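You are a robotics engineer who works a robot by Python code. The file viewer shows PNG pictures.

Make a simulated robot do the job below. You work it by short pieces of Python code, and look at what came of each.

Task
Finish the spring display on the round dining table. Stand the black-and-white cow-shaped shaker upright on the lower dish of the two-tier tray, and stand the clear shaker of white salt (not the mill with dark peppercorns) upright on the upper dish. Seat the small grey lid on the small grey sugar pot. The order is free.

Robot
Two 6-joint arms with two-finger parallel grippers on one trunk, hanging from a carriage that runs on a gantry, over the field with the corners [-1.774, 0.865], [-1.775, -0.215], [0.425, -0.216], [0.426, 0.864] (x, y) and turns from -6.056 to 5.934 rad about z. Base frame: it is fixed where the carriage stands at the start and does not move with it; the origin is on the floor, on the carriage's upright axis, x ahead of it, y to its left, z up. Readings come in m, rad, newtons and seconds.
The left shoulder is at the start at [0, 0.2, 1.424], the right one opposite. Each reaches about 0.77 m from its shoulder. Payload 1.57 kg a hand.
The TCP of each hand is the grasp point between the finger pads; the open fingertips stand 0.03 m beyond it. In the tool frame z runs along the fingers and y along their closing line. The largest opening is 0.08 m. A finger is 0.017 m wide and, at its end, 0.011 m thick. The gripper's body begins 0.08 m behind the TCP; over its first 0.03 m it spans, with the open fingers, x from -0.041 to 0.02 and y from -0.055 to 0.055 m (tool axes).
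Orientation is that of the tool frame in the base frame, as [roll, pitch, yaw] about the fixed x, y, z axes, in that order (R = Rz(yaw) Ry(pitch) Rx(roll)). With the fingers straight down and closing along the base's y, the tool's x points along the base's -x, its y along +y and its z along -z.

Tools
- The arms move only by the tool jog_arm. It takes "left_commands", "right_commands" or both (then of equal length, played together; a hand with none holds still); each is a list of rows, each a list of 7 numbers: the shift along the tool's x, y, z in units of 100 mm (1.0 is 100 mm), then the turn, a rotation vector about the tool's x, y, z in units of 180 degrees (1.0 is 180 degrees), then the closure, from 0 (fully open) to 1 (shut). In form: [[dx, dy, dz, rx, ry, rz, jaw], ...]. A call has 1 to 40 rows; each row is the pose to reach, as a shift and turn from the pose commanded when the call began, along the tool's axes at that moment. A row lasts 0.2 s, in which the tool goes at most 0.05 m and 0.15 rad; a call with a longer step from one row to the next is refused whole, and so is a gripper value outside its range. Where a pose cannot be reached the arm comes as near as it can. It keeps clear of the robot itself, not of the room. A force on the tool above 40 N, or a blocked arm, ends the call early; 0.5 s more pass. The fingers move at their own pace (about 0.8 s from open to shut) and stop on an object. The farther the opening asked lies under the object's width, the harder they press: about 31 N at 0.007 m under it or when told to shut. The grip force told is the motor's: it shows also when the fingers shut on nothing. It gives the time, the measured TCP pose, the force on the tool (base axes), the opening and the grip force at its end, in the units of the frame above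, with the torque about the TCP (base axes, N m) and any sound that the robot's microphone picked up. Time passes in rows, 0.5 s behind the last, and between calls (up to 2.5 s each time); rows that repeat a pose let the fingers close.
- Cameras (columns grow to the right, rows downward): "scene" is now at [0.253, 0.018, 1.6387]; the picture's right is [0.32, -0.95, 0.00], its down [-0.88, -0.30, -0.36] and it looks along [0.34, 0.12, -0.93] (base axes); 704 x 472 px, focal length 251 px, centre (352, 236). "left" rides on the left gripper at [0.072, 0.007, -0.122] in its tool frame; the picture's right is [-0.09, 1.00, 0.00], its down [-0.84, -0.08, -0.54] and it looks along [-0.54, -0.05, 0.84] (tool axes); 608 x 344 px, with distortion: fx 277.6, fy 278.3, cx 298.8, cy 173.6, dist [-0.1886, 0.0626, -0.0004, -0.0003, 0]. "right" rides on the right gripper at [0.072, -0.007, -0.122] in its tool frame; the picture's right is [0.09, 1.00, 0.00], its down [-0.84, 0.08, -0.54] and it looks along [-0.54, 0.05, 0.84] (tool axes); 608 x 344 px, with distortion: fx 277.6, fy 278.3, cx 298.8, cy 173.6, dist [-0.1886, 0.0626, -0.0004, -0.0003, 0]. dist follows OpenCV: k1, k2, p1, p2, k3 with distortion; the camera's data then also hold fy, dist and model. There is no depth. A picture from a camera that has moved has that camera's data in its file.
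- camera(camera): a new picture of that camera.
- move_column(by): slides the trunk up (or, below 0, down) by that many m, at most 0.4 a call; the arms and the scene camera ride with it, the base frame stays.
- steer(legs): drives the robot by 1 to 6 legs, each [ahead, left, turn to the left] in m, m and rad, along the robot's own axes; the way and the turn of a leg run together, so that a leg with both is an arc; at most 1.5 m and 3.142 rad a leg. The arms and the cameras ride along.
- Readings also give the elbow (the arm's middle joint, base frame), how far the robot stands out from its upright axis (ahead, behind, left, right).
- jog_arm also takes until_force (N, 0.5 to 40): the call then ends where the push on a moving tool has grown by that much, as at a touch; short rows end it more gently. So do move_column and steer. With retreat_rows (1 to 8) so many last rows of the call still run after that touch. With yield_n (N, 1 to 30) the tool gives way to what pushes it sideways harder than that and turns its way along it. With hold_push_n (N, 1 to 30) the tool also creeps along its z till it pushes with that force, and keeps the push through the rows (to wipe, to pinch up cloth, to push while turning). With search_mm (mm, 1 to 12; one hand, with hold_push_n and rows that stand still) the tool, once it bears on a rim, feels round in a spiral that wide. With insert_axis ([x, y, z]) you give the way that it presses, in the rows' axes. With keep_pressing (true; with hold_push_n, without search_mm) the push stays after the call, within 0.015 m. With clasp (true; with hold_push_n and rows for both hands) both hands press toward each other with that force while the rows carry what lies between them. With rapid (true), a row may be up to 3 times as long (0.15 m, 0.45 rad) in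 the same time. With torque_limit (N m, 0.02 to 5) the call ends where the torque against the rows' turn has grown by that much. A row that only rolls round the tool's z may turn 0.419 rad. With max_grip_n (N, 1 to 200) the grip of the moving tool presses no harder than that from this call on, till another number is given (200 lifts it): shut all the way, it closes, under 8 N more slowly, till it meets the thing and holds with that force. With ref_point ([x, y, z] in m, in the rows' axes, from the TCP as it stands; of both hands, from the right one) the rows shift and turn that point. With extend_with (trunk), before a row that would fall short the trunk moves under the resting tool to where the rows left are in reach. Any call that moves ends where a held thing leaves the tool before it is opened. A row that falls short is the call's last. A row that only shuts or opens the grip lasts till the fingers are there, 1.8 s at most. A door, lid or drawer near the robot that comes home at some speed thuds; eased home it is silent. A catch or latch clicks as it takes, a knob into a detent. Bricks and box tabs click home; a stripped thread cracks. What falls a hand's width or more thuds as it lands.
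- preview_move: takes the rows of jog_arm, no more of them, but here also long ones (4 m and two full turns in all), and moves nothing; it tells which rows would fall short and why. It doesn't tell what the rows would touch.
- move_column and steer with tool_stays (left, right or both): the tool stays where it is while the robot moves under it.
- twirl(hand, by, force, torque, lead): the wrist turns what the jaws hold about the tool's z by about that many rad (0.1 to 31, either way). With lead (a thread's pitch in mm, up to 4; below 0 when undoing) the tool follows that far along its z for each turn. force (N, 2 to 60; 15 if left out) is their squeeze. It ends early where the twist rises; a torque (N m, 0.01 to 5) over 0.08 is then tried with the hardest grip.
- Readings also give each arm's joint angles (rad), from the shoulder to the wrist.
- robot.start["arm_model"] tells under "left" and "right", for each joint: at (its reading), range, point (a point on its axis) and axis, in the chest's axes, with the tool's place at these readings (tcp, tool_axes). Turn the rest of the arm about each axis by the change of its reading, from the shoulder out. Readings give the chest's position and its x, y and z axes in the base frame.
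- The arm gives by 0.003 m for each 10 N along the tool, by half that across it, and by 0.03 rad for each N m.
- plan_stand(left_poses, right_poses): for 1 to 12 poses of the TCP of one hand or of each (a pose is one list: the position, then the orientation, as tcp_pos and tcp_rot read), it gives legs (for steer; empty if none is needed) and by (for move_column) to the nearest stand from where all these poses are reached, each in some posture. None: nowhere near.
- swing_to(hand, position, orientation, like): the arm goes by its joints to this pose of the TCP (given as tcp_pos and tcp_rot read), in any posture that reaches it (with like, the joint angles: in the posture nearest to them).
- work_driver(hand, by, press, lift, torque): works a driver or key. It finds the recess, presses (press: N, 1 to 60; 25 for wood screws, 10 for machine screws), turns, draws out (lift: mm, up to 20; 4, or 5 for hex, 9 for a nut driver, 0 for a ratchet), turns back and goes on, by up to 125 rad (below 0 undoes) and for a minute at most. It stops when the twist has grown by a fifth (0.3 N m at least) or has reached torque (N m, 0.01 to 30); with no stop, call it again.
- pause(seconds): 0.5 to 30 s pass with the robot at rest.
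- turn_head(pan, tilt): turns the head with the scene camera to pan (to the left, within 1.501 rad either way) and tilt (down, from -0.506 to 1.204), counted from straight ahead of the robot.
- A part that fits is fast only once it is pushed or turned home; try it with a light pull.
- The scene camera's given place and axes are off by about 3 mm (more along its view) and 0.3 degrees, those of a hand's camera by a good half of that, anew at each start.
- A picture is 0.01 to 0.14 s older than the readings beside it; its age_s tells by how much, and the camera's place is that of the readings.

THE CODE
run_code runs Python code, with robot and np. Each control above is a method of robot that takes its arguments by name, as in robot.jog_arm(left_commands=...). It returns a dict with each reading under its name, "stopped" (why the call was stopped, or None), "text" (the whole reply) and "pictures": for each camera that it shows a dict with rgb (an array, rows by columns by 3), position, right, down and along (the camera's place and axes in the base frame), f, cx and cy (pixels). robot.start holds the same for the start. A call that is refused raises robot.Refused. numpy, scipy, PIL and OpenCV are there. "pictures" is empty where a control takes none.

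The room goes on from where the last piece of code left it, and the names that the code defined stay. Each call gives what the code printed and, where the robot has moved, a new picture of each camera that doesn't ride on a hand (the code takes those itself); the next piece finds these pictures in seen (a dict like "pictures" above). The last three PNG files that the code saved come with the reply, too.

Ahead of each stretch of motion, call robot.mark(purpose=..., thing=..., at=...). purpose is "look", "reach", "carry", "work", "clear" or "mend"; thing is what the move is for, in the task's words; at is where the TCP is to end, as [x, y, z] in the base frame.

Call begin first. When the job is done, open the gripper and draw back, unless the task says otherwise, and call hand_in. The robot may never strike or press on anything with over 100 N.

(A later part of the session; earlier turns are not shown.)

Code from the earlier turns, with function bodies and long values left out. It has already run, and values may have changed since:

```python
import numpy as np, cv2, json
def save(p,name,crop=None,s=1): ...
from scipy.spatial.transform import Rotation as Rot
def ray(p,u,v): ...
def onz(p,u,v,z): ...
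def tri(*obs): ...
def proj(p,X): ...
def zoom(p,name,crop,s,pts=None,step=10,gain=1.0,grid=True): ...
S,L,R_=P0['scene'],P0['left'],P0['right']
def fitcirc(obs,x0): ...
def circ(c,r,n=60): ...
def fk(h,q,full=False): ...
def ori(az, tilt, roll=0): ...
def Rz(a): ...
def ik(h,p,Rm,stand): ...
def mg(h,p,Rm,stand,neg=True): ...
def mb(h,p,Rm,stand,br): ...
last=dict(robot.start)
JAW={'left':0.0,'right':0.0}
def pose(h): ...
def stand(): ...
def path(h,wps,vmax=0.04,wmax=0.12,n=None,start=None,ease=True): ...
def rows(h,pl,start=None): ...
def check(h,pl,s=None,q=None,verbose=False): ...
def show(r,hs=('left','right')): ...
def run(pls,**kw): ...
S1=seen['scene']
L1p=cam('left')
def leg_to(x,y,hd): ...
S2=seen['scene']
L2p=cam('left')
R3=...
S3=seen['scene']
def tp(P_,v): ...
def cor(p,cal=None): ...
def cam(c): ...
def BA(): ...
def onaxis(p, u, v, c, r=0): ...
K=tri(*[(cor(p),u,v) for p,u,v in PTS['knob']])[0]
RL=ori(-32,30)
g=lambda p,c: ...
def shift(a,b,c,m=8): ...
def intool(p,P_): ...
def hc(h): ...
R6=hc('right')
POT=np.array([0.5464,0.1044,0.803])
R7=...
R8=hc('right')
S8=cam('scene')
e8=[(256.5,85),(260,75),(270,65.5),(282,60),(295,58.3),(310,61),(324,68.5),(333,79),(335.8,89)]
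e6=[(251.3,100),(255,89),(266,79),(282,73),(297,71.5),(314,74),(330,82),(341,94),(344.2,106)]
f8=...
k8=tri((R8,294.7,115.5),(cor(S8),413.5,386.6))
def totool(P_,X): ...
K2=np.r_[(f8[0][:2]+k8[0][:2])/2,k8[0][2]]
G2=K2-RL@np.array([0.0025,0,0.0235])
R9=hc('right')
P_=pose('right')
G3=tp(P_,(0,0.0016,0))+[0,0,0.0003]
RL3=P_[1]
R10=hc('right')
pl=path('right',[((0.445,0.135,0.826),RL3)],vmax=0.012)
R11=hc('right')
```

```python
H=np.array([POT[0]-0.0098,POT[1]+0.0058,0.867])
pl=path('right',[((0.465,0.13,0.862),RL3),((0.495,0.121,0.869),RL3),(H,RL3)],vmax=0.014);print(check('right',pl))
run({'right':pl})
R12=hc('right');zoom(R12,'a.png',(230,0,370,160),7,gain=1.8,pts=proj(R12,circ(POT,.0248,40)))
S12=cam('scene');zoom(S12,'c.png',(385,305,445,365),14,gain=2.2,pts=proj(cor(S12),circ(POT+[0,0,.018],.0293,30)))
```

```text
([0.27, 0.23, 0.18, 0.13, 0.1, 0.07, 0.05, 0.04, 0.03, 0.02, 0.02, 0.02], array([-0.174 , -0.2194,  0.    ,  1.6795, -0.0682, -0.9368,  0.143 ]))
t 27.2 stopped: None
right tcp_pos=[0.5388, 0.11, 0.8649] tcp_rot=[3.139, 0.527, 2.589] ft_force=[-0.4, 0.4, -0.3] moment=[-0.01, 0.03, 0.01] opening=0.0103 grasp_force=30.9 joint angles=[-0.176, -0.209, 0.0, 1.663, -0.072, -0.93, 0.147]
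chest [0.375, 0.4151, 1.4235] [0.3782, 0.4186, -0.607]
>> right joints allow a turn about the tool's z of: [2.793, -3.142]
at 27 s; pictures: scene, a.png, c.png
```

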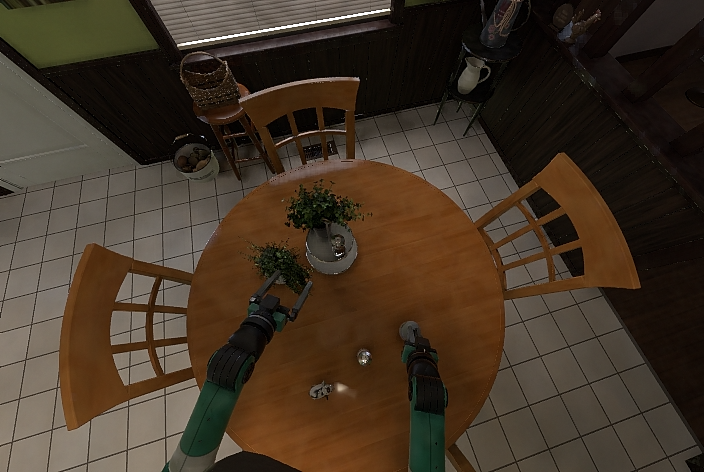

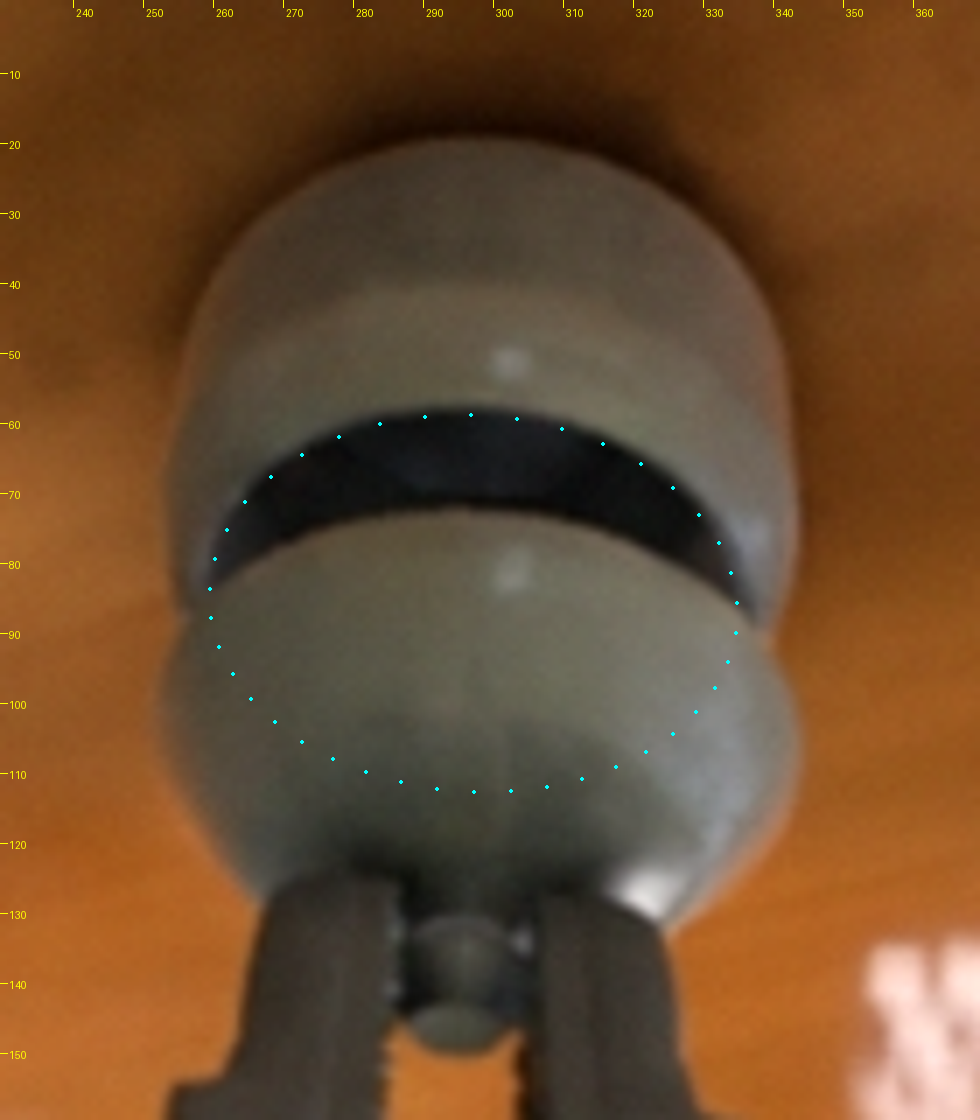

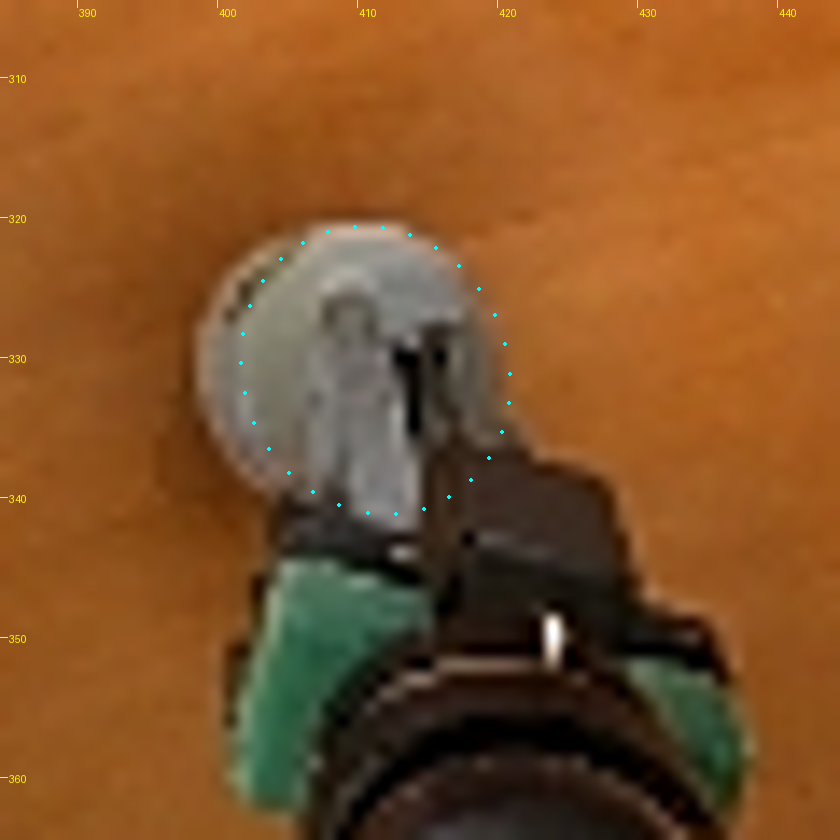

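```python
P_=pose('right');T=P_[0]+[-0.001,0.0002,0]
pl=[(T+[0,0,-dz],P_[1],1.0) for dz in np.arange(0.002,0.0221,0.0015)]
robot.mark(purpose='carry',thing='small grey lid onto the sugar pot',at=[T[0],T[1],0.851])
run({'right':pl},until_force=5)
R13=hc('right');zoom(R13,'a.png',(230,0,370,160),7,gain=1.8,pts=proj(R13,circ(POT,.0248,40)))
```

```text
t 30.6 stopped: stopped in row 14 (right hand): the force on the tool changed by as much as was asked; the commanded pose now lies on the row's line, as far along as the tool got
right tcp_pos=[0.5349, 0.1094, 0.8502] tcp_rot=[3.141, 0.528, 2.589] ft_force=[-0.5, -0.3, 0.4] moment=[-0.03, -0.03, -0.02] opening=0.0103 grasp_force=30.7 joint angles=[-0.171, -0.201, 0.0, 1.59, -0.073, -0.864, 0.147]
chest [0.3751, 0.415, 1.4234] [0.3782, 0.4186, -0.607]
>> right joints allow a turn about the tool's z of: [2.793, -3.142]
>> stopped in row 14 (right hand): the force on the tool changed by as much as was asked; the commanded pose now lies on the row's line, as far along as the tool got
at 31 s; pictures: scene, a.png
```

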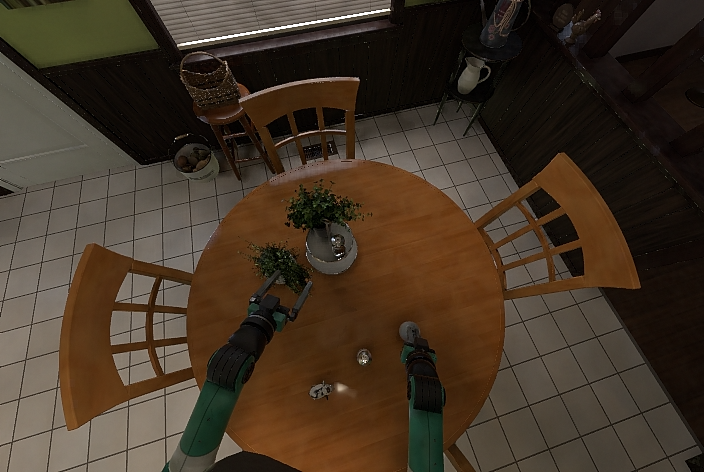

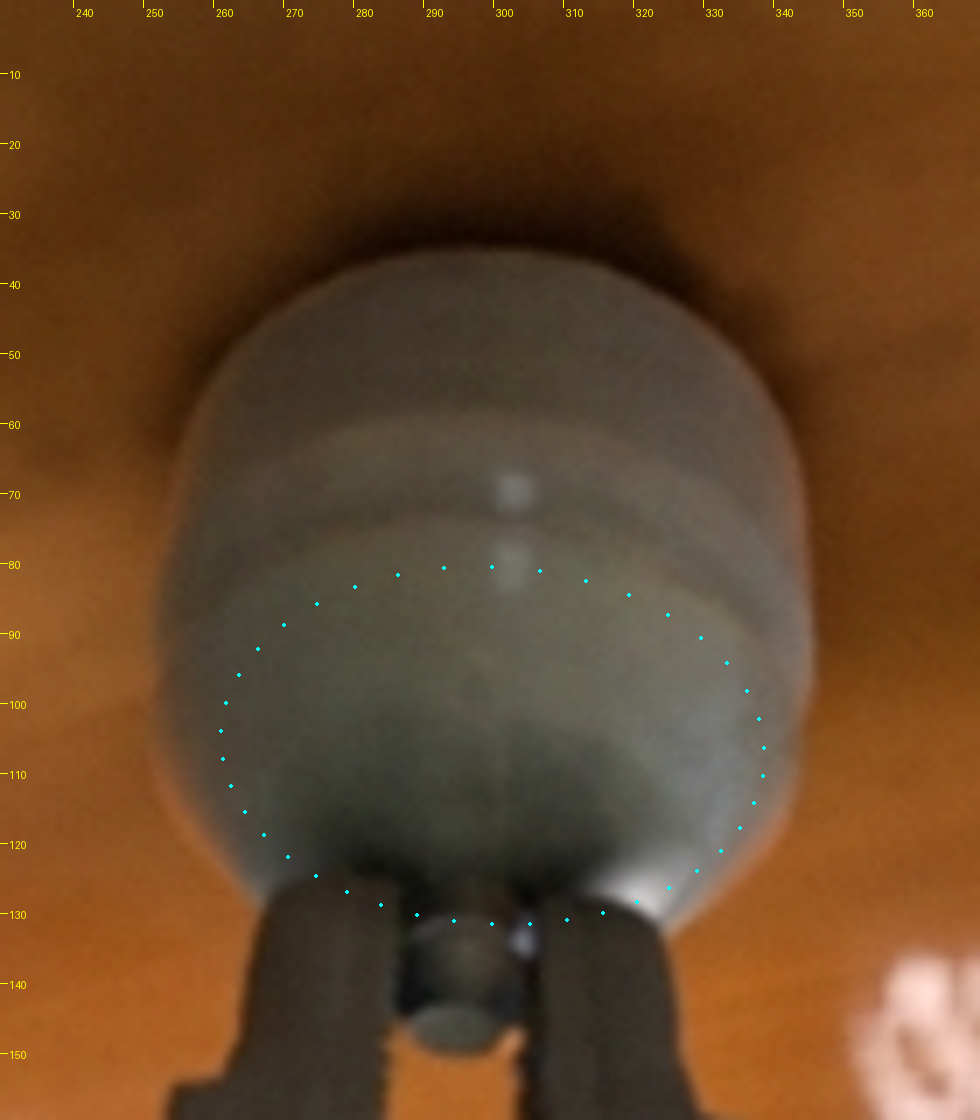

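```python
def tric(*o): return tri(*[(p if 'P' in p else cor(p),u,v) for p,u,v in o])
print('nose',tric((S1,275.3,236),(L1p,428.5,12),(S2,333.3,386)))
print('hair',tric((S1,269.8,234.5),(L1p,445,24),(S2,327.5,389.5)))
print('far ear',tric((S1,270.3,228.7),(L1p,448.5,31),(S2,323,380)))
print('near ear',tric((S1,267.5,241.3),(L1p,460,7),(S2,327,399)))
for n,uv in dict(rear=(308.7,393),sideA=(315.5,384),sideB=(319.5,397.7)).items(): print(n,onz(cor(S2),*uv,0.79))
TC=np.array([0.8856,0.2728])
print('upper underside',onaxis(L2p,280,44.3,TC,.077),onaxis(L,350,75.3,TC,.077),onaxis(R_,520,92.7,TC,.077))
print('upper rim',onaxis(L2p,280,57,TC,.077),onaxis(L,350,83.3,TC,.077))
print('upper floor',onaxis(L2p,277,78,TC,.003))
print('lower bottom',onaxis(L,345,11.7,TC,.0935),onaxis(R_,530,37,TC,.0935),'rim',onaxis(L,345,20.5,TC,.0935),'floor',onaxis(L2p,272.7,8.5,TC,.009))
zoom(L1p,'a.png',(415,0,500,45),12,gain=1.3)
zoom(R7,'b.png',(420,165,600,344),6,gain=1.8,pts=np.r_[proj(R7,circ([*TC,.7752],.0925,30)),proj(R7,circ([*TC,.8756],.076,30))])
```

```text
nose (array([0.4685, 0.3714, 0.8056]), [0.0023, 0.0013, 0.0014])
hair (array([0.4655, 0.3867, 0.8232]), [0.001, 0.0007, 0.0006])
far ear (array([0.4884, 0.3978, 0.8184]), [0.0023, 0.0055, 0.0048])
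near ear (array([0.442 , 0.3924, 0.8155]), [0.006, 0.0039, 0.0025])
rear [0.4674 0.4458 0.79  ]
sideA [0.4843 0.4217 0.79  ]
sideB [0.4473 0.4183 0.79  ]
upper underside (np.float64(0.8616), np.float64(-0.0066)) (np.float64(0.8629), np.float64(-0.0196)) (np.float64(0.8605), np.float64(-0.0123))
upper rim (np.float64(0.876), np.float64(-0.0055)) (np.float64(0.876), np.float64(-0.0181))
upper floor (np.float64(0.8647), np.float64(0.0001))
lower bottom (np.float64(0.7622), np.float64(-0.0238)) (np.float64(0.7603), np.float64(-0.0279)) rim (np.float64(0.7777), np.float64(-0.0218)) floor (np.float64(0.7654), np.float64(0.0003))
at 31 s; pictures: a.png, b.png
```

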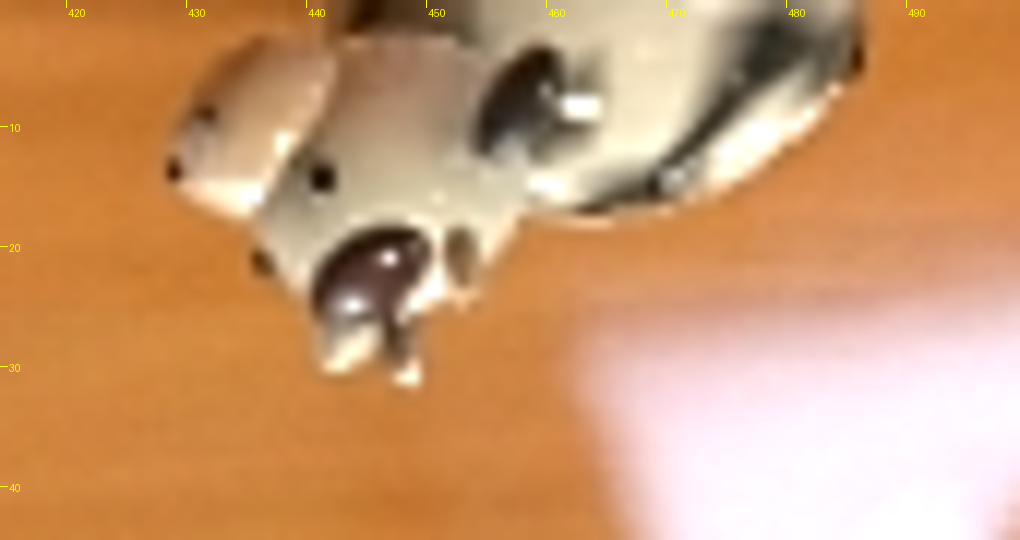

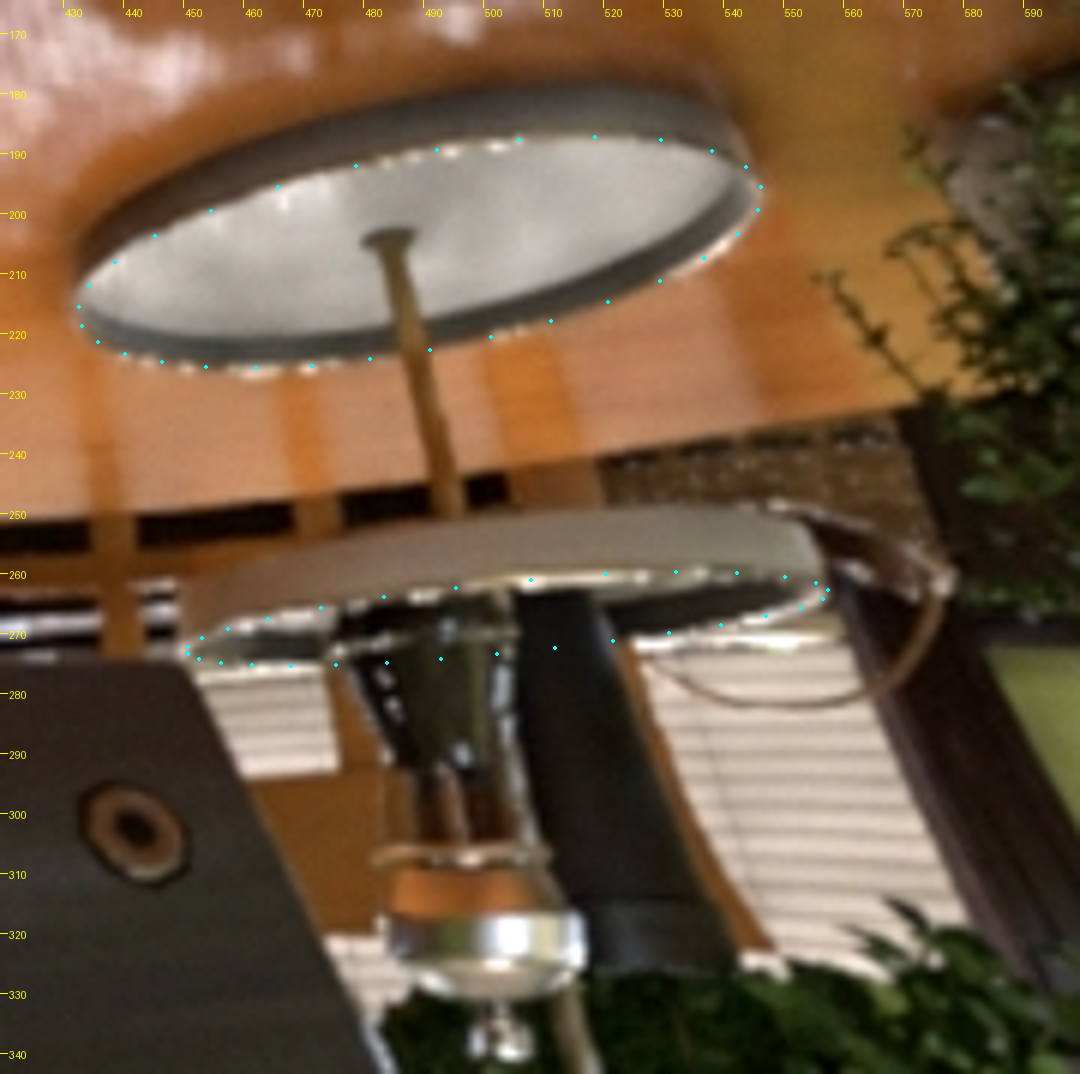

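```python
print('vase',tric((L2p,306.5,130),(R_,501.5,140),(S,340.5,121)))
for uv in [(287,224),(297,227),(303,230),(310,227),(343,225),(348,230)]: print('foliage',onz(cor(S2),*uv,0.975))
print('leaf low',tric((L2p,355,136),(S2,287,224)))
for uv in [(312,270),(310,277),(303,290),(293,292),(298,252)]: print('table plant',onz(cor(S2),*uv,0.83))
SALT=np.array([0.5164,0.2634])
for n,a,b in [('base',(436,127),(482,115)),('ring',(440,140),(486,129)),('waist',(454.5,170),(487,160)),('head lo',(451.5,193),(500,185)),('head hi',(453.5,201),(501,193))]:
    A_,B_=onaxis(R3,*a,SALT),onaxis(R3,*b,SALT);print(n,(A_[0]+B_[0])/2,A_[1]-B_[1])
def elbow(h,q,s):
    T,A,pts=fk(h,q,True);return Rz(s[2])@pts[3]+[s[0],s[1],s[3]]
def dirv(a): return np.array([np.cos(np.radians(a)),np.sin(np.radians(a)),0])
T3=np.array([*TC,0])
def cowplace(a,l): return T3+dirv(a)*-0.052+dirv(a+90)*l+[0,0,.801]
res=[]
for x in (0.24,0.28,0.32,0.375,0.42):
 for y in (0.26,0.3,0.35,0.415,0.47):
  for hd in (0,-0.3,-0.607):
   for cz in (1.28,1.32,1.36,1.39,1.4235):
    s=(x,y,hd,cz)
    for br in (-1,1):
     m=[mb('left',(0.466,0.43,0.797),ori(-90,55),s,br)]
     if m[0]<0.03: continue
     m+=[mb('left',(0.466,0.49,0.84),ori(-90,55),s,br),mb('left',(0.6,0.38,0.85),ori(-55,55),s,br)]
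     if min(m)<0.03: continue
     m+=[mb('left',cowplace(-25,0.03),ori(-25,55),s,br),mb('left',(0.86,0.32,0.97),ori(-22,55),s,br),max(mb('left',(0.51,0.27,0.85),ori(a,55),s,br) for a in(-90,-60,-30))]
     if min(m)<0.03: continue
     q=[t for t in ik('left',(0.466,0.43,0.797),ori(-90,55),s) if np.sign(t[1][5])==br][0][1]
     sh=Rz(hd)@[0,.2,0]+[x,y,0];d=np.hypot(0.466-sh[0],0.614-sh[1])
     res.append((round(min(m),2),s,br,np.round(m,2),round(d,3),np.round(q,2),np.round(elbow('left',q,s),2)))
res.sort(key=lambda t:-t[0])
for r in res[:30]: print(*r)
```

```text
vase (array([0.9268, 0.2845, 0.9315]), [0.0035, 0.0037, 0.0023])
foliage [0.9231 0.3803 0.975 ]
foliage [0.906  0.3544 0.975 ]
foliage [0.8922 0.3398 0.975 ]
foliage [0.8959 0.3186 0.975 ]
foliage [0.8761 0.2259 0.975 ]
foliage [0.8572 0.2162 0.975 ]
leaf low (array([0.9221, 0.3698, 0.9575]), [0.0151, 0.0151])
table plant [0.8109 0.353  0.83  ]
table plant [0.79   0.3643 0.83  ]
table plant [0.7553 0.3948 0.83  ]
table plant [0.7578 0.4265 0.83  ]
table plant [0.884  0.3847 0.83  ]
base 0.7644500000000001 0.044899999999999995
ring 0.78025 0.0435
waist 0.81255 0.0295
head lo 0.8362 0.040999999999999995
head hi 0.8436 0.0397
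0.22 (0.42, 0.415, -0.607, 1.39) 1 [0.42 0.22 0.29 0.48 0.23 0.29] 0.076 [ 0.13 -0.73  0.    1.3  -1.56  0.81  0.73] [0.38 0.66 1.14]
0.21 (0.42, 0.47, -0.607, 1.36) 1 [0.34 0.21 0.54 0.53 0.29 0.39] 0.071 [ 0.89 -0.81  0.    1.51 -2.18  1.28  0.7 ] [0.34 0.58 1.13]
0.2 (0.375, 0.47, -0.607, 1.36) 1 [0.39 0.28 0.6  0.33 0.2  0.57] 0.031 [ 1.32 -0.73  0.    1.54 -2.47  1.56  0.58] [0.35 0.52 1.11]
0.19 (0.42, 0.47, -0.3, 1.32) 1 [0.32 0.26 0.37 0.53 0.19 0.34] 0.049 [-1.54 -0.63  0.    1.76  2.28  0.29 -2.14] [0.52 0.81 1.06]
0.17 (0.375, 0.47, -0.607, 1.32) 1 [0.32 0.19 0.46 0.52 0.17 0.55] 0.031 [ 1.32 -0.83  0.    1.77 -2.47  1.67  0.66] [0.34 0.5  1.09]
0.17 (0.42, 0.47, -0.3, 1.28) 1 [0.32 0.19 0.27 0.38 0.17 0.34] 0.049 [-1.54 -0.69  0.    1.97  2.54  0.4  -2.42] [0.52 0.82 1.03]
0.14 (0.42, 0.415, -0.607, 1.36) 1 [0.33 0.14 0.22 0.73 0.19 0.24] 0.076 [ 0.13 -0.82  0.    1.51 -1.67  0.82  0.88] [0.36 0.67 1.13]
0.13 (0.42, 0.415, -0.3, 1.36) 1 [0.45 0.23 0.55 0.44 0.13 0.26] 0.015 [-0.28 -0.7   0.    1.55 -1.76  0.77  1.12] [0.34 0.7  1.11]
0.12 (0.375, 0.415, -0.607, 1.39) 1 [0.48 0.25 0.56 0.26 0.12 0.46] 0.042 [-0.39 -0.67  0.    1.33 -1.18  0.5   0.77] [0.4  0.71 1.13]
0.12 (0.42, 0.47, -0.607, 1.39) 1 [0.43 0.29 0.54 0.12 0.33 0.39] 0.071 [ 0.89 -0.72  0.    1.31 -2.15  1.21  0.61] [0.37 0.59 1.14]
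0.11 (0.375, 0.47, -0.607, 1.28) 1 [0.24 0.11 0.35 0.32 0.14 0.48] 0.031 [ 1.32 -0.92  0.    1.98 -2.46  1.76  0.74] [0.32 0.49 1.07]
0.11 (0.42, 0.35, -0.607, 1.39) -1 [0.28 0.14 0.33 0.68 0.11 0.52] 0.121 [-0.37 -0.79  0.    1.23  2.25 -0.63 -2.72] [0.43 0.67 1.15]
0.11 (0.42, 0.47, -0.607, 1.32) 1 [0.23 0.11 0.54 0.57 0.25 0.39] 0.071 [ 0.89 -0.92  0.    1.75 -2.2   1.35  0.81] [0.32 0.57 1.11]
0.09 (0.375, 0.415, -0.607, 1.36) 1 [0.4  0.17 0.5  0.6  0.09 0.46] 0.042 [-0.39 -0.76  0.    1.54 -1.38  0.47  1.  ] [0.39 0.73 1.12]
0.09 (0.375, 0.415, -0.607, 1.39) -1 [0.46 0.25 0.52 0.26 0.09 0.68] 0.042 [-0.39 -0.67  0.    1.33  1.97 -0.5  -2.37] [0.4  0.71 1.13]
0.09 (0.42, 0.35, -0.607, 1.4235) 1 [0.51 0.28 0.42 0.31 0.09 0.52] 0.121 [-0.37 -0.64  0.    0.93 -0.75  0.74  0.24] [0.45 0.64 1.16]
0.09 (0.42, 0.415, -0.3, 1.32) 1 [0.36 0.13 0.37 0.4  0.09 0.26] 0.015 [-0.28 -0.8   0.    1.78 -1.89  0.8   1.3 ] [0.32 0.71 1.08]
0.06 (0.375, 0.415, -0.607, 1.32) 1 [0.29 0.07 0.44 0.31 0.06 0.46] 0.042 [-0.39 -0.86  0.    1.77 -1.64  0.46  1.29] [0.38 0.75 1.1 ]
0.04 (0.32, 0.415, -0.607, 1.36) -1 [0.17 0.16 0.58 0.3  0.04 0.33] 0.047 [-1.7  -0.77  0.    1.53 -1.64 -0.59  2.14] [0.56 0.72 1.12]
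0.04 (0.375, 0.35, -0.3, 1.36) -1 [0.19 0.1  0.22 0.47 0.04 0.27] 0.08 [-1.68 -0.83  0.    1.5  -2.18 -0.41  2.47] [0.51 0.72 1.13]
0.04 (0.42, 0.35, -0.607, 1.39) 1 [0.36 0.15 0.33 0.68 0.04 0.52] 0.121 [-0.37 -0.79  0.    1.23 -0.89  0.63  0.42] [0.43 0.67 1.15]
0.04 (0.42, 0.35, -0.607, 1.4235) -1 [0.1  0.04 0.42 0.31 0.25 0.52] 0.121 [-0.37 -0.64  0.    0.93  2.39 -0.74 -2.91] [0.45 0.64 1.16]
0.04 (0.42, 0.415, -0.3, 1.28) 1 [0.28 0.04 0.25 0.22 0.07 0.26] 0.015 [-0.28 -0.88  0.    1.99 -2.    0.85  1.46] [0.3  0.72 1.06]
at 31 s; pictures: none, as the robot has not moved
```

```python
P_=pose('right');park=np.array([0.48,0.06,0.93])
JAW['right']=0.6
pl=[(P_[0],P_[1],0.6)]+path('right',[(P_[0]-0.025*P_[1][:,2],ori(-31,33)),(park,ori(-18,50))],vmax=0.025)
print(check('right',pl));pv=robot.preview_move(right_commands=rows('right',pl));print(pv['text'])
if 'every row' in pv['text']:
    robot.mark(purpose='clear',thing='small grey lid',at=park.tolist())
    run({'right':pl})
    R14=hc('right');zoom(R14,'a.png',(0,0,608,344),2,step=50,gain=1.5)
    S14=cam('scene');zoom(S14,'c.png',(385,305,445,365),14,gain=2.2,pts=proj(cor(S14),np.r_[circ(POT,.0293,30),[POT+[0,0,.025]]]))
def jpath(h,q0,q1,s,n=10):
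    out=[]
    for u in np.linspace(0,1,n+1):
        q=np.array(q0)*(1-u)+np.array(q1)*u;T,A,pts=fk(h,q,True);B=Rz(s[2]);o=np.array([s[0],s[1],s[3]]);T=B@T+o;A=B@A
        print(np.round(T,3),'az',round(np.degrees(np.arctan2(A[1,2],A[0,2]))),'tilt',round(np.degrees(np.arccos(-A[2,2]))),'roll',round(np.degrees(np.arcsin(A[2,1]))),'cam',np.round(T+A@[.072,0,-.122],3),'elbow',np.round(B@pts[3]+o,2))
RC=ori(-90,55);preC=np.array([0.466,0.495,0.885])
o=ik('left',preC,RC,stand());print(o)
qC=[t for t in o if t[1][5]>0][0][1];jpath('left',last['left_joint angles'],qC,stand())
```

```text
([0.1, 0.09, 0.1, 0.16, 0.19, 0.15, 0.03, -0.03], array([ 0.5848, -0.3843,  0.    ,  1.8605,  0.7817, -0.9908, -1.1568]))
every row is in reach
t 33.4 stopped: None
right tcp_pos=[0.4842, 0.0616, 0.9276] tcp_rot=[-3.139, 0.872, 2.825] ft_force=[0.7, -1.2, 0.0] moment=[-0.01, -0.01, -0.04] opening=0.0323 grasp_force=0.1 joint angles=[0.55, -0.382, 0.0, 1.852, 0.768, -0.958, -1.129]
chest [0.375, 0.4151, 1.4235] [0.3782, 0.4186, -0.607]
>> right joints allow a turn about the tool's z of: [0.0, 0.0]
[(np.float64(0.21232131440549828), array([-0.7396, -0.9396,  0.    ,  1.6203,  2.5299, -0.3227, -2.6846])), (np.float64(0.21232131440549828), array([-0.7396, -0.9396,  0.    ,  1.6203, -0.6117,  0.3227,  0.4569])), (np.float64(-0.5345051396089249), array([ 2.402 , -0.4477,  0.    ,  1.6203,  2.9277,  2.1104, -0.2412])), (np.float64(-1.1504347984736603), array([ 2.402 , -0.4477,  0.    ,  1.6203, -0.2139, -2.1104,  2.9004]))]
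[0.744 0.403 1.   ] az -35 tilt 52 roll 0 cam [0.629 0.483 1.017] elbow [0.4  0.64 1.14]
[0.725 0.4   0.982] az -36 tilt 53 roll 2 cam [0.613 0.484 0.999] elbow [0.4  0.65 1.14]
[0.704 0.398 0.966] az -38 tilt 54 roll 3 cam [0.597 0.489 0.981] elbow [0.39 0.67 1.15]
[0.681 0.398 0.952] az -42 tilt 54 roll 4 cam [0.58  0.496 0.965] elbow [0.39 0.69 1.16]
[0.655 0.4   0.938] az -46 tilt 55 roll 5 cam [0.562 0.506 0.95 ] elbow [0.39 0.7  1.16]
[0.626 0.404 0.926] az -51 tilt 56 roll 6 cam [0.544 0.519 0.936] elbow [0.39 0.72 1.17]
[0.596 0.412 0.915] az -57 tilt 56 roll 6 cam [0.527 0.536 0.924] elbow [0.4  0.74 1.18]
[0.564 0.425 0.905] az -64 tilt 56 roll 5 cam [0.51  0.555 0.914] elbow [0.41 0.75 1.19]
[0.531 0.442 0.896] az -72 tilt 56 roll 4 cam [0.493 0.578 0.906] elbow [0.41 0.77 1.2 ]
[0.498 0.465 0.89 ] az -81 tilt 55 roll 3 cam [0.479 0.605 0.9  ] elbow [0.43 0.78 1.21]
[0.466 0.495 0.885] az -90 tilt 55 roll 0 cam [0.466 0.636 0.896] elbow [0.44 0.8  1.22]
at 33 s; pictures: scene, a.png, c.png
```

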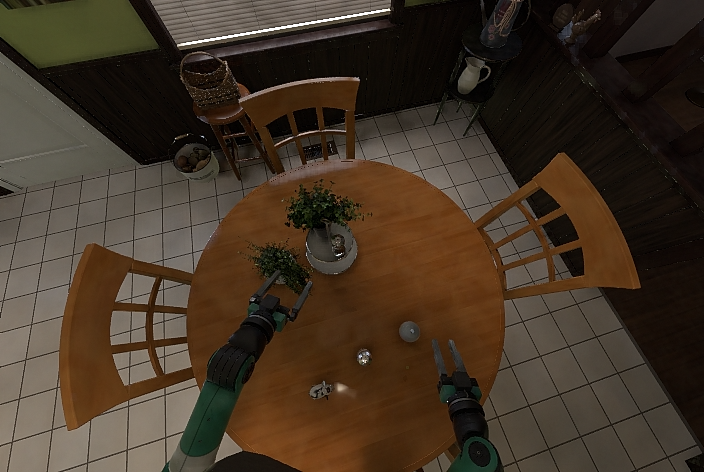

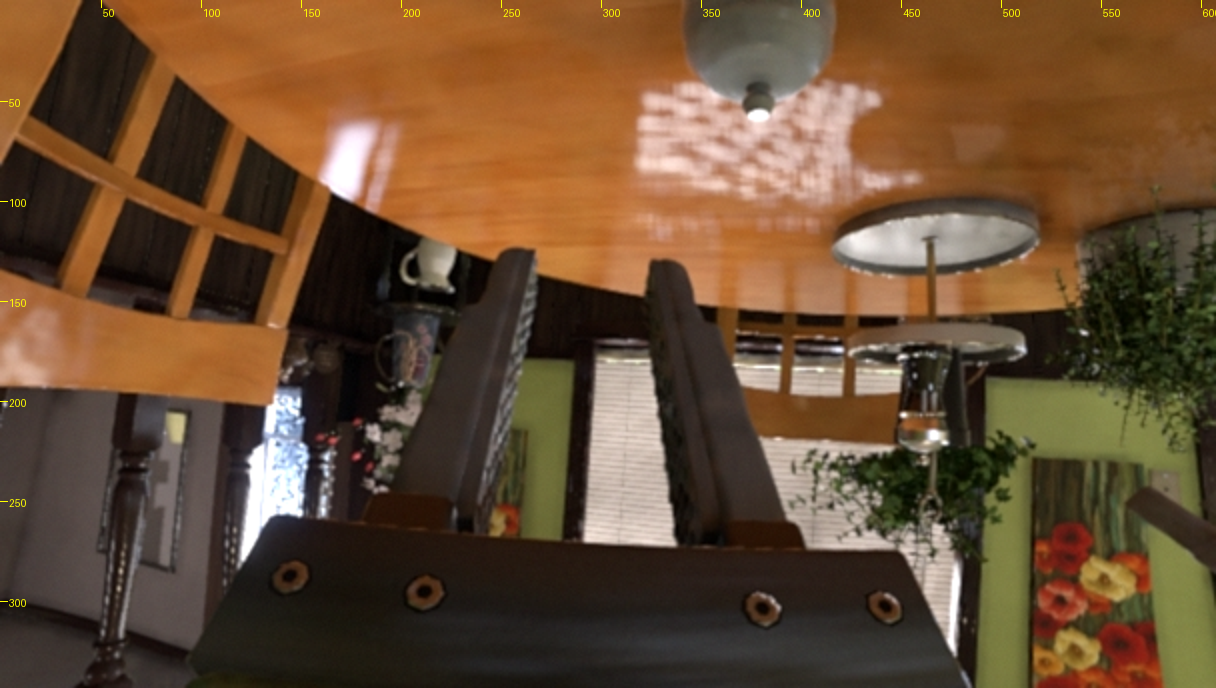

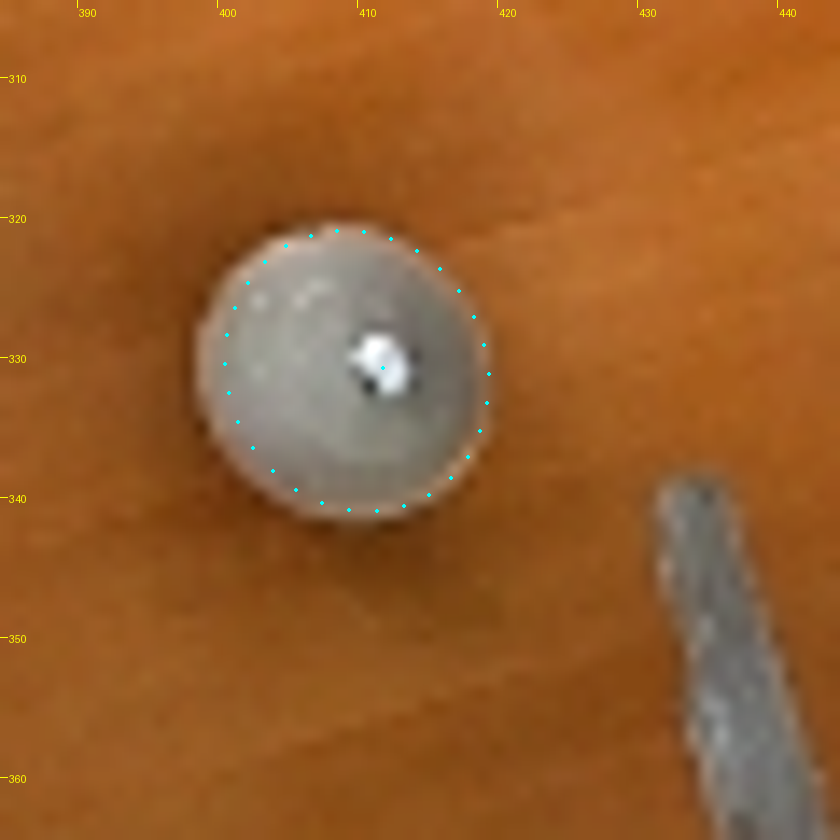

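```python
def swing(h,p,Rm,q):
    r=robot.swing_to(hand=h,position=[float(v) for v in p],orientation=[float(v) for v in Rot.from_matrix(Rm).as_euler('xyz')],like=[float(v) for v in q]);last.update(r);show(r,(h,));return r
robot.mark(purpose='reach',thing='cow-shaped shaker',at=[0.466,0.43,0.797])
r=swing('left',preC,RC,qC)
if r['stopped'] is None:
    L3a=hc('left')
    r=robot.move_column(by=-0.04);last.update(r);show(r)
    L4=hc('left');S15=cam('scene')
    zoom(L4,'a.png',(0,0,608,344),2,step=50,gain=1.2)
    zoom(L4,'b.png',(230,40,370,180),7,gain=1.4,pts=proj(L4,[(0.466,0.42,0.79),(0.466,0.42,0.76),(0.4655,0.3867,0.8232)]))
    zoom(S15,'c.png',(275,360,345,425),14,gain=1.8)
```

```text
t 35.4 stopped: None
left tcp_pos=[0.4657, 0.4944, 0.8856] tcp_rot=[3.138, 0.956, 1.569] ft_force=[1.1, -0.1, 0.2] moment=[-0.03, 0.02, 0.04] opening=0.08 grasp_force=0.0 joint angles=[-0.735, -0.939, 0.0, 1.627, -0.63, 0.314, 0.473]
chest [0.375, 0.4151, 1.4234] [0.3782, 0.4186, -0.607]
t 36.4 stopped: None
left tcp_pos=[0.4661, 0.4948, 0.8456] tcp_rot=[3.139, 0.956, 1.571] ft_force=[-0.4, -0.1, -0.1] moment=[-0.02, 0.0, 0.0] opening=0.08 grasp_force=0.1 joint angles=[-0.735, -0.941, 0.0, 1.627, -0.63, 0.316, 0.473]
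right tcp_pos=[0.4831, 0.0623, 0.8892] tcp_rot=[-3.139, 0.872, 2.825] ft_force=[-0.6, 0.5, -1.2] moment=[0.01, 0.01, -0.01] opening=0.0323 grasp_force=0.1 joint angles=[0.552, -0.382, 0.0, 1.852, 0.768, -0.958, -1.129]
chest [0.3751, 0.4162, 1.3837] [0.3782, 0.4186, -0.607]
at 36 s; pictures: scene, a.png, b.png, c.png
```

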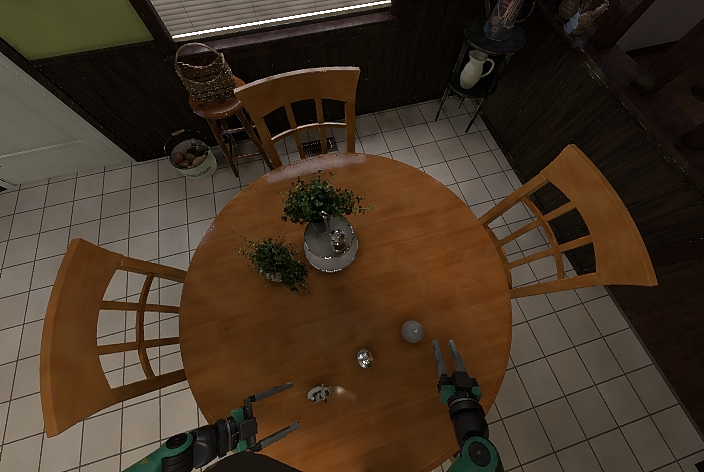

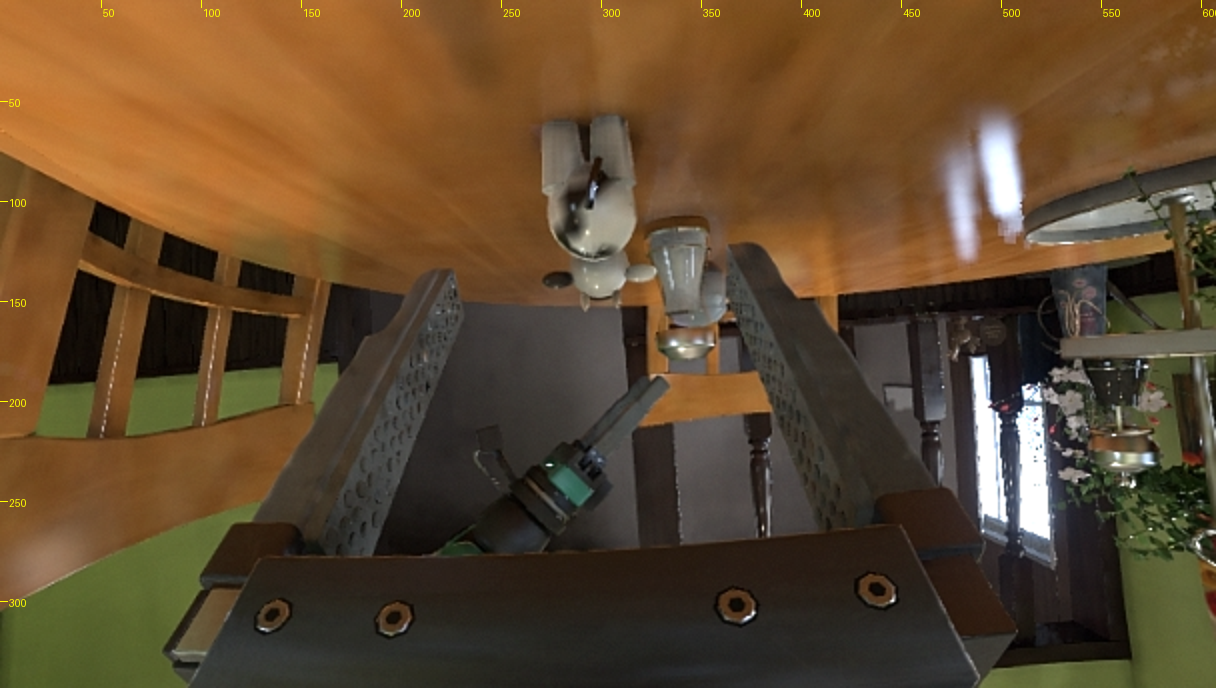

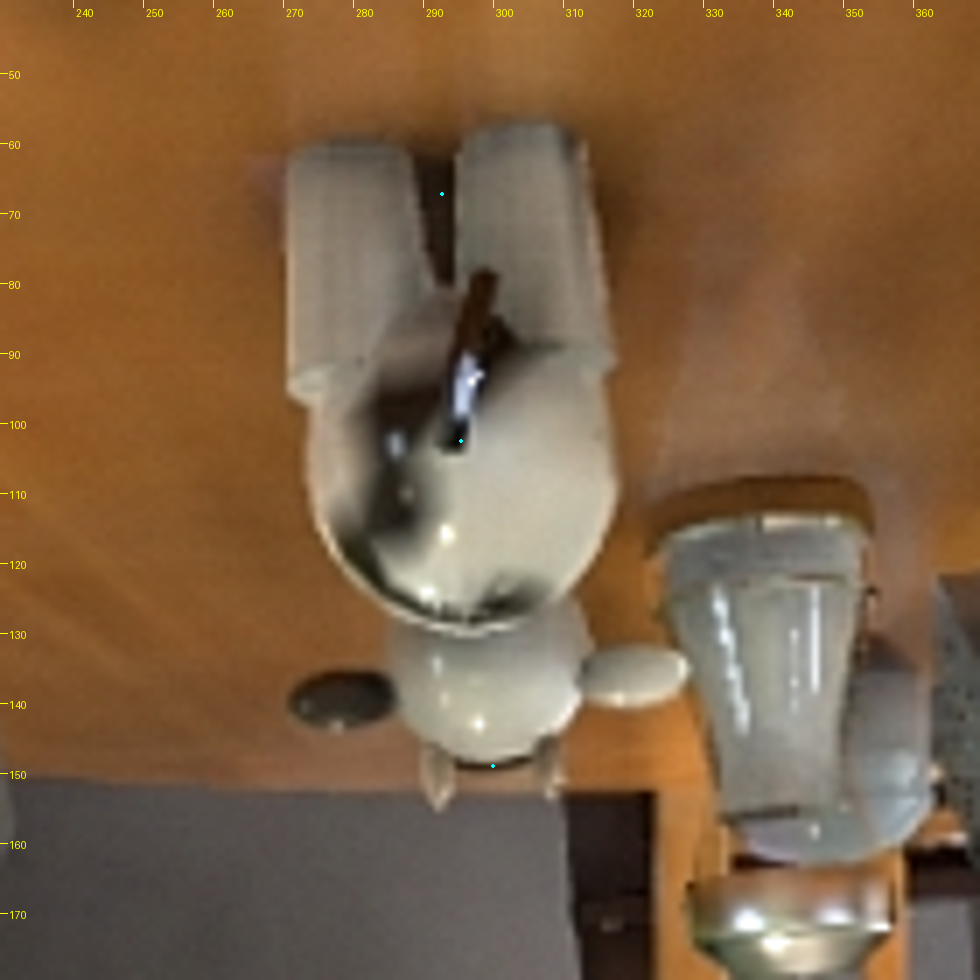

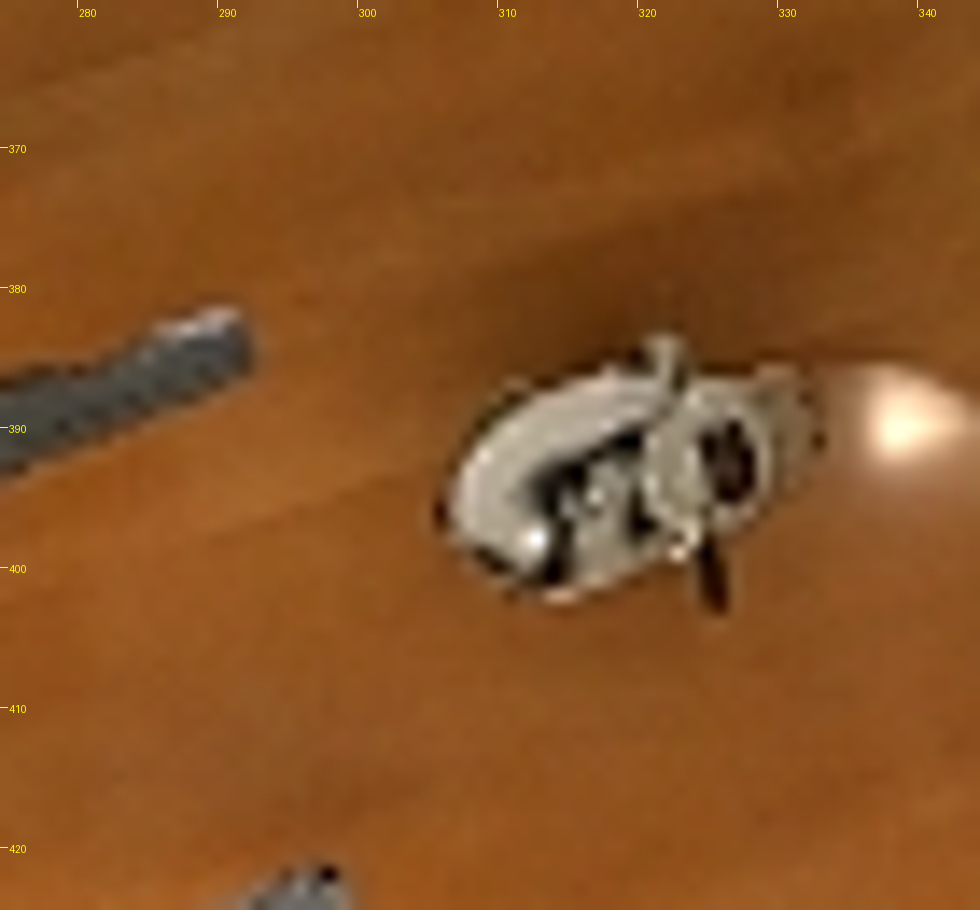

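```python
print('rear feet',onz(L4,279,59,0.76),onz(L4,304,57,0.76),'horn',onaxis(L4,292,155,(0.459,0.39)),'body',onaxis(L4,273,107,(0.466,0.42)),onaxis(L4,317.5,108,(0.466,0.42)))
COW=np.array([0.466,0.418,0.794]);GC=COW-0.012*RC[:,2]
pl=path('left',[(GC-0.04*RC[:,2],RC,0.25),(GC,RC,0.25)],vmax=0.013)+[(GC,RC,0.25),(GC,RC,1.0),(GC,RC,1.0),(GC+[0,0,.004],RC,1.0),(GC+[0,0,.012],RC,1.0)]
print(check('left',pl));pv=robot.preview_move(left_commands=rows('left',pl));print(pv['text'])
if 'every row' in pv['text']:
    robot.mark(purpose='reach',thing='cow-shaped shaker',at=GC.tolist())
    run({'left':pl});L5=hc('left');S16=cam('scene')
    zoom(L5,'b.png',(220,50,380,230),6,gain=1.4,pts=proj(L5,np.array([(0.466,0.42,0.794),(0.456,0.438,0.76),(0.476,0.438,0.76),(0.4655,0.3867,0.8232)])+[0,0,.012]))
    zoom(S16,'c.png',(275,360,345,425),14,gain=1.8)
```

```text
rear feet [0.4569 0.4376 0.76  ] [0.4759 0.4368 0.76  ] horn (np.float64(0.8281), np.float64(-0.002)) body (np.float64(0.7921), np.float64(0.0153)) (np.float64(0.7958), np.float64(-0.0201))
([0.22, 0.25, 0.28, 0.32, 0.35, 0.39, 0.42, 0.45, 0.46, 0.46, 0.46, 0.46, 0.45, 0.42], array([-0.3407, -0.7291,  0.    ,  1.4878, -1.3884,  0.5076,  0.9718]))
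every row is in reach
t 40.5 stopped: None
left tcp_pos=[0.4659, 0.4276, 0.8131] tcp_rot=[-3.14, 0.965, 1.567] ft_force=[1.3, -0.1, -0.3] moment=[0.03, 0.0, 0.02] opening=0.0345 grasp_force=30.9 joint angles=[-0.393, -0.726, 0.0, 1.48, -1.321, 0.478, 0.941]
chest [0.3751, 0.4162, 1.3838] [0.3782, 0.4186, -0.607]
>> left joints allow a turn about the tool's z of: [3.84, -2.094]
at 41 s; pictures: scene, b.png, c.png
```

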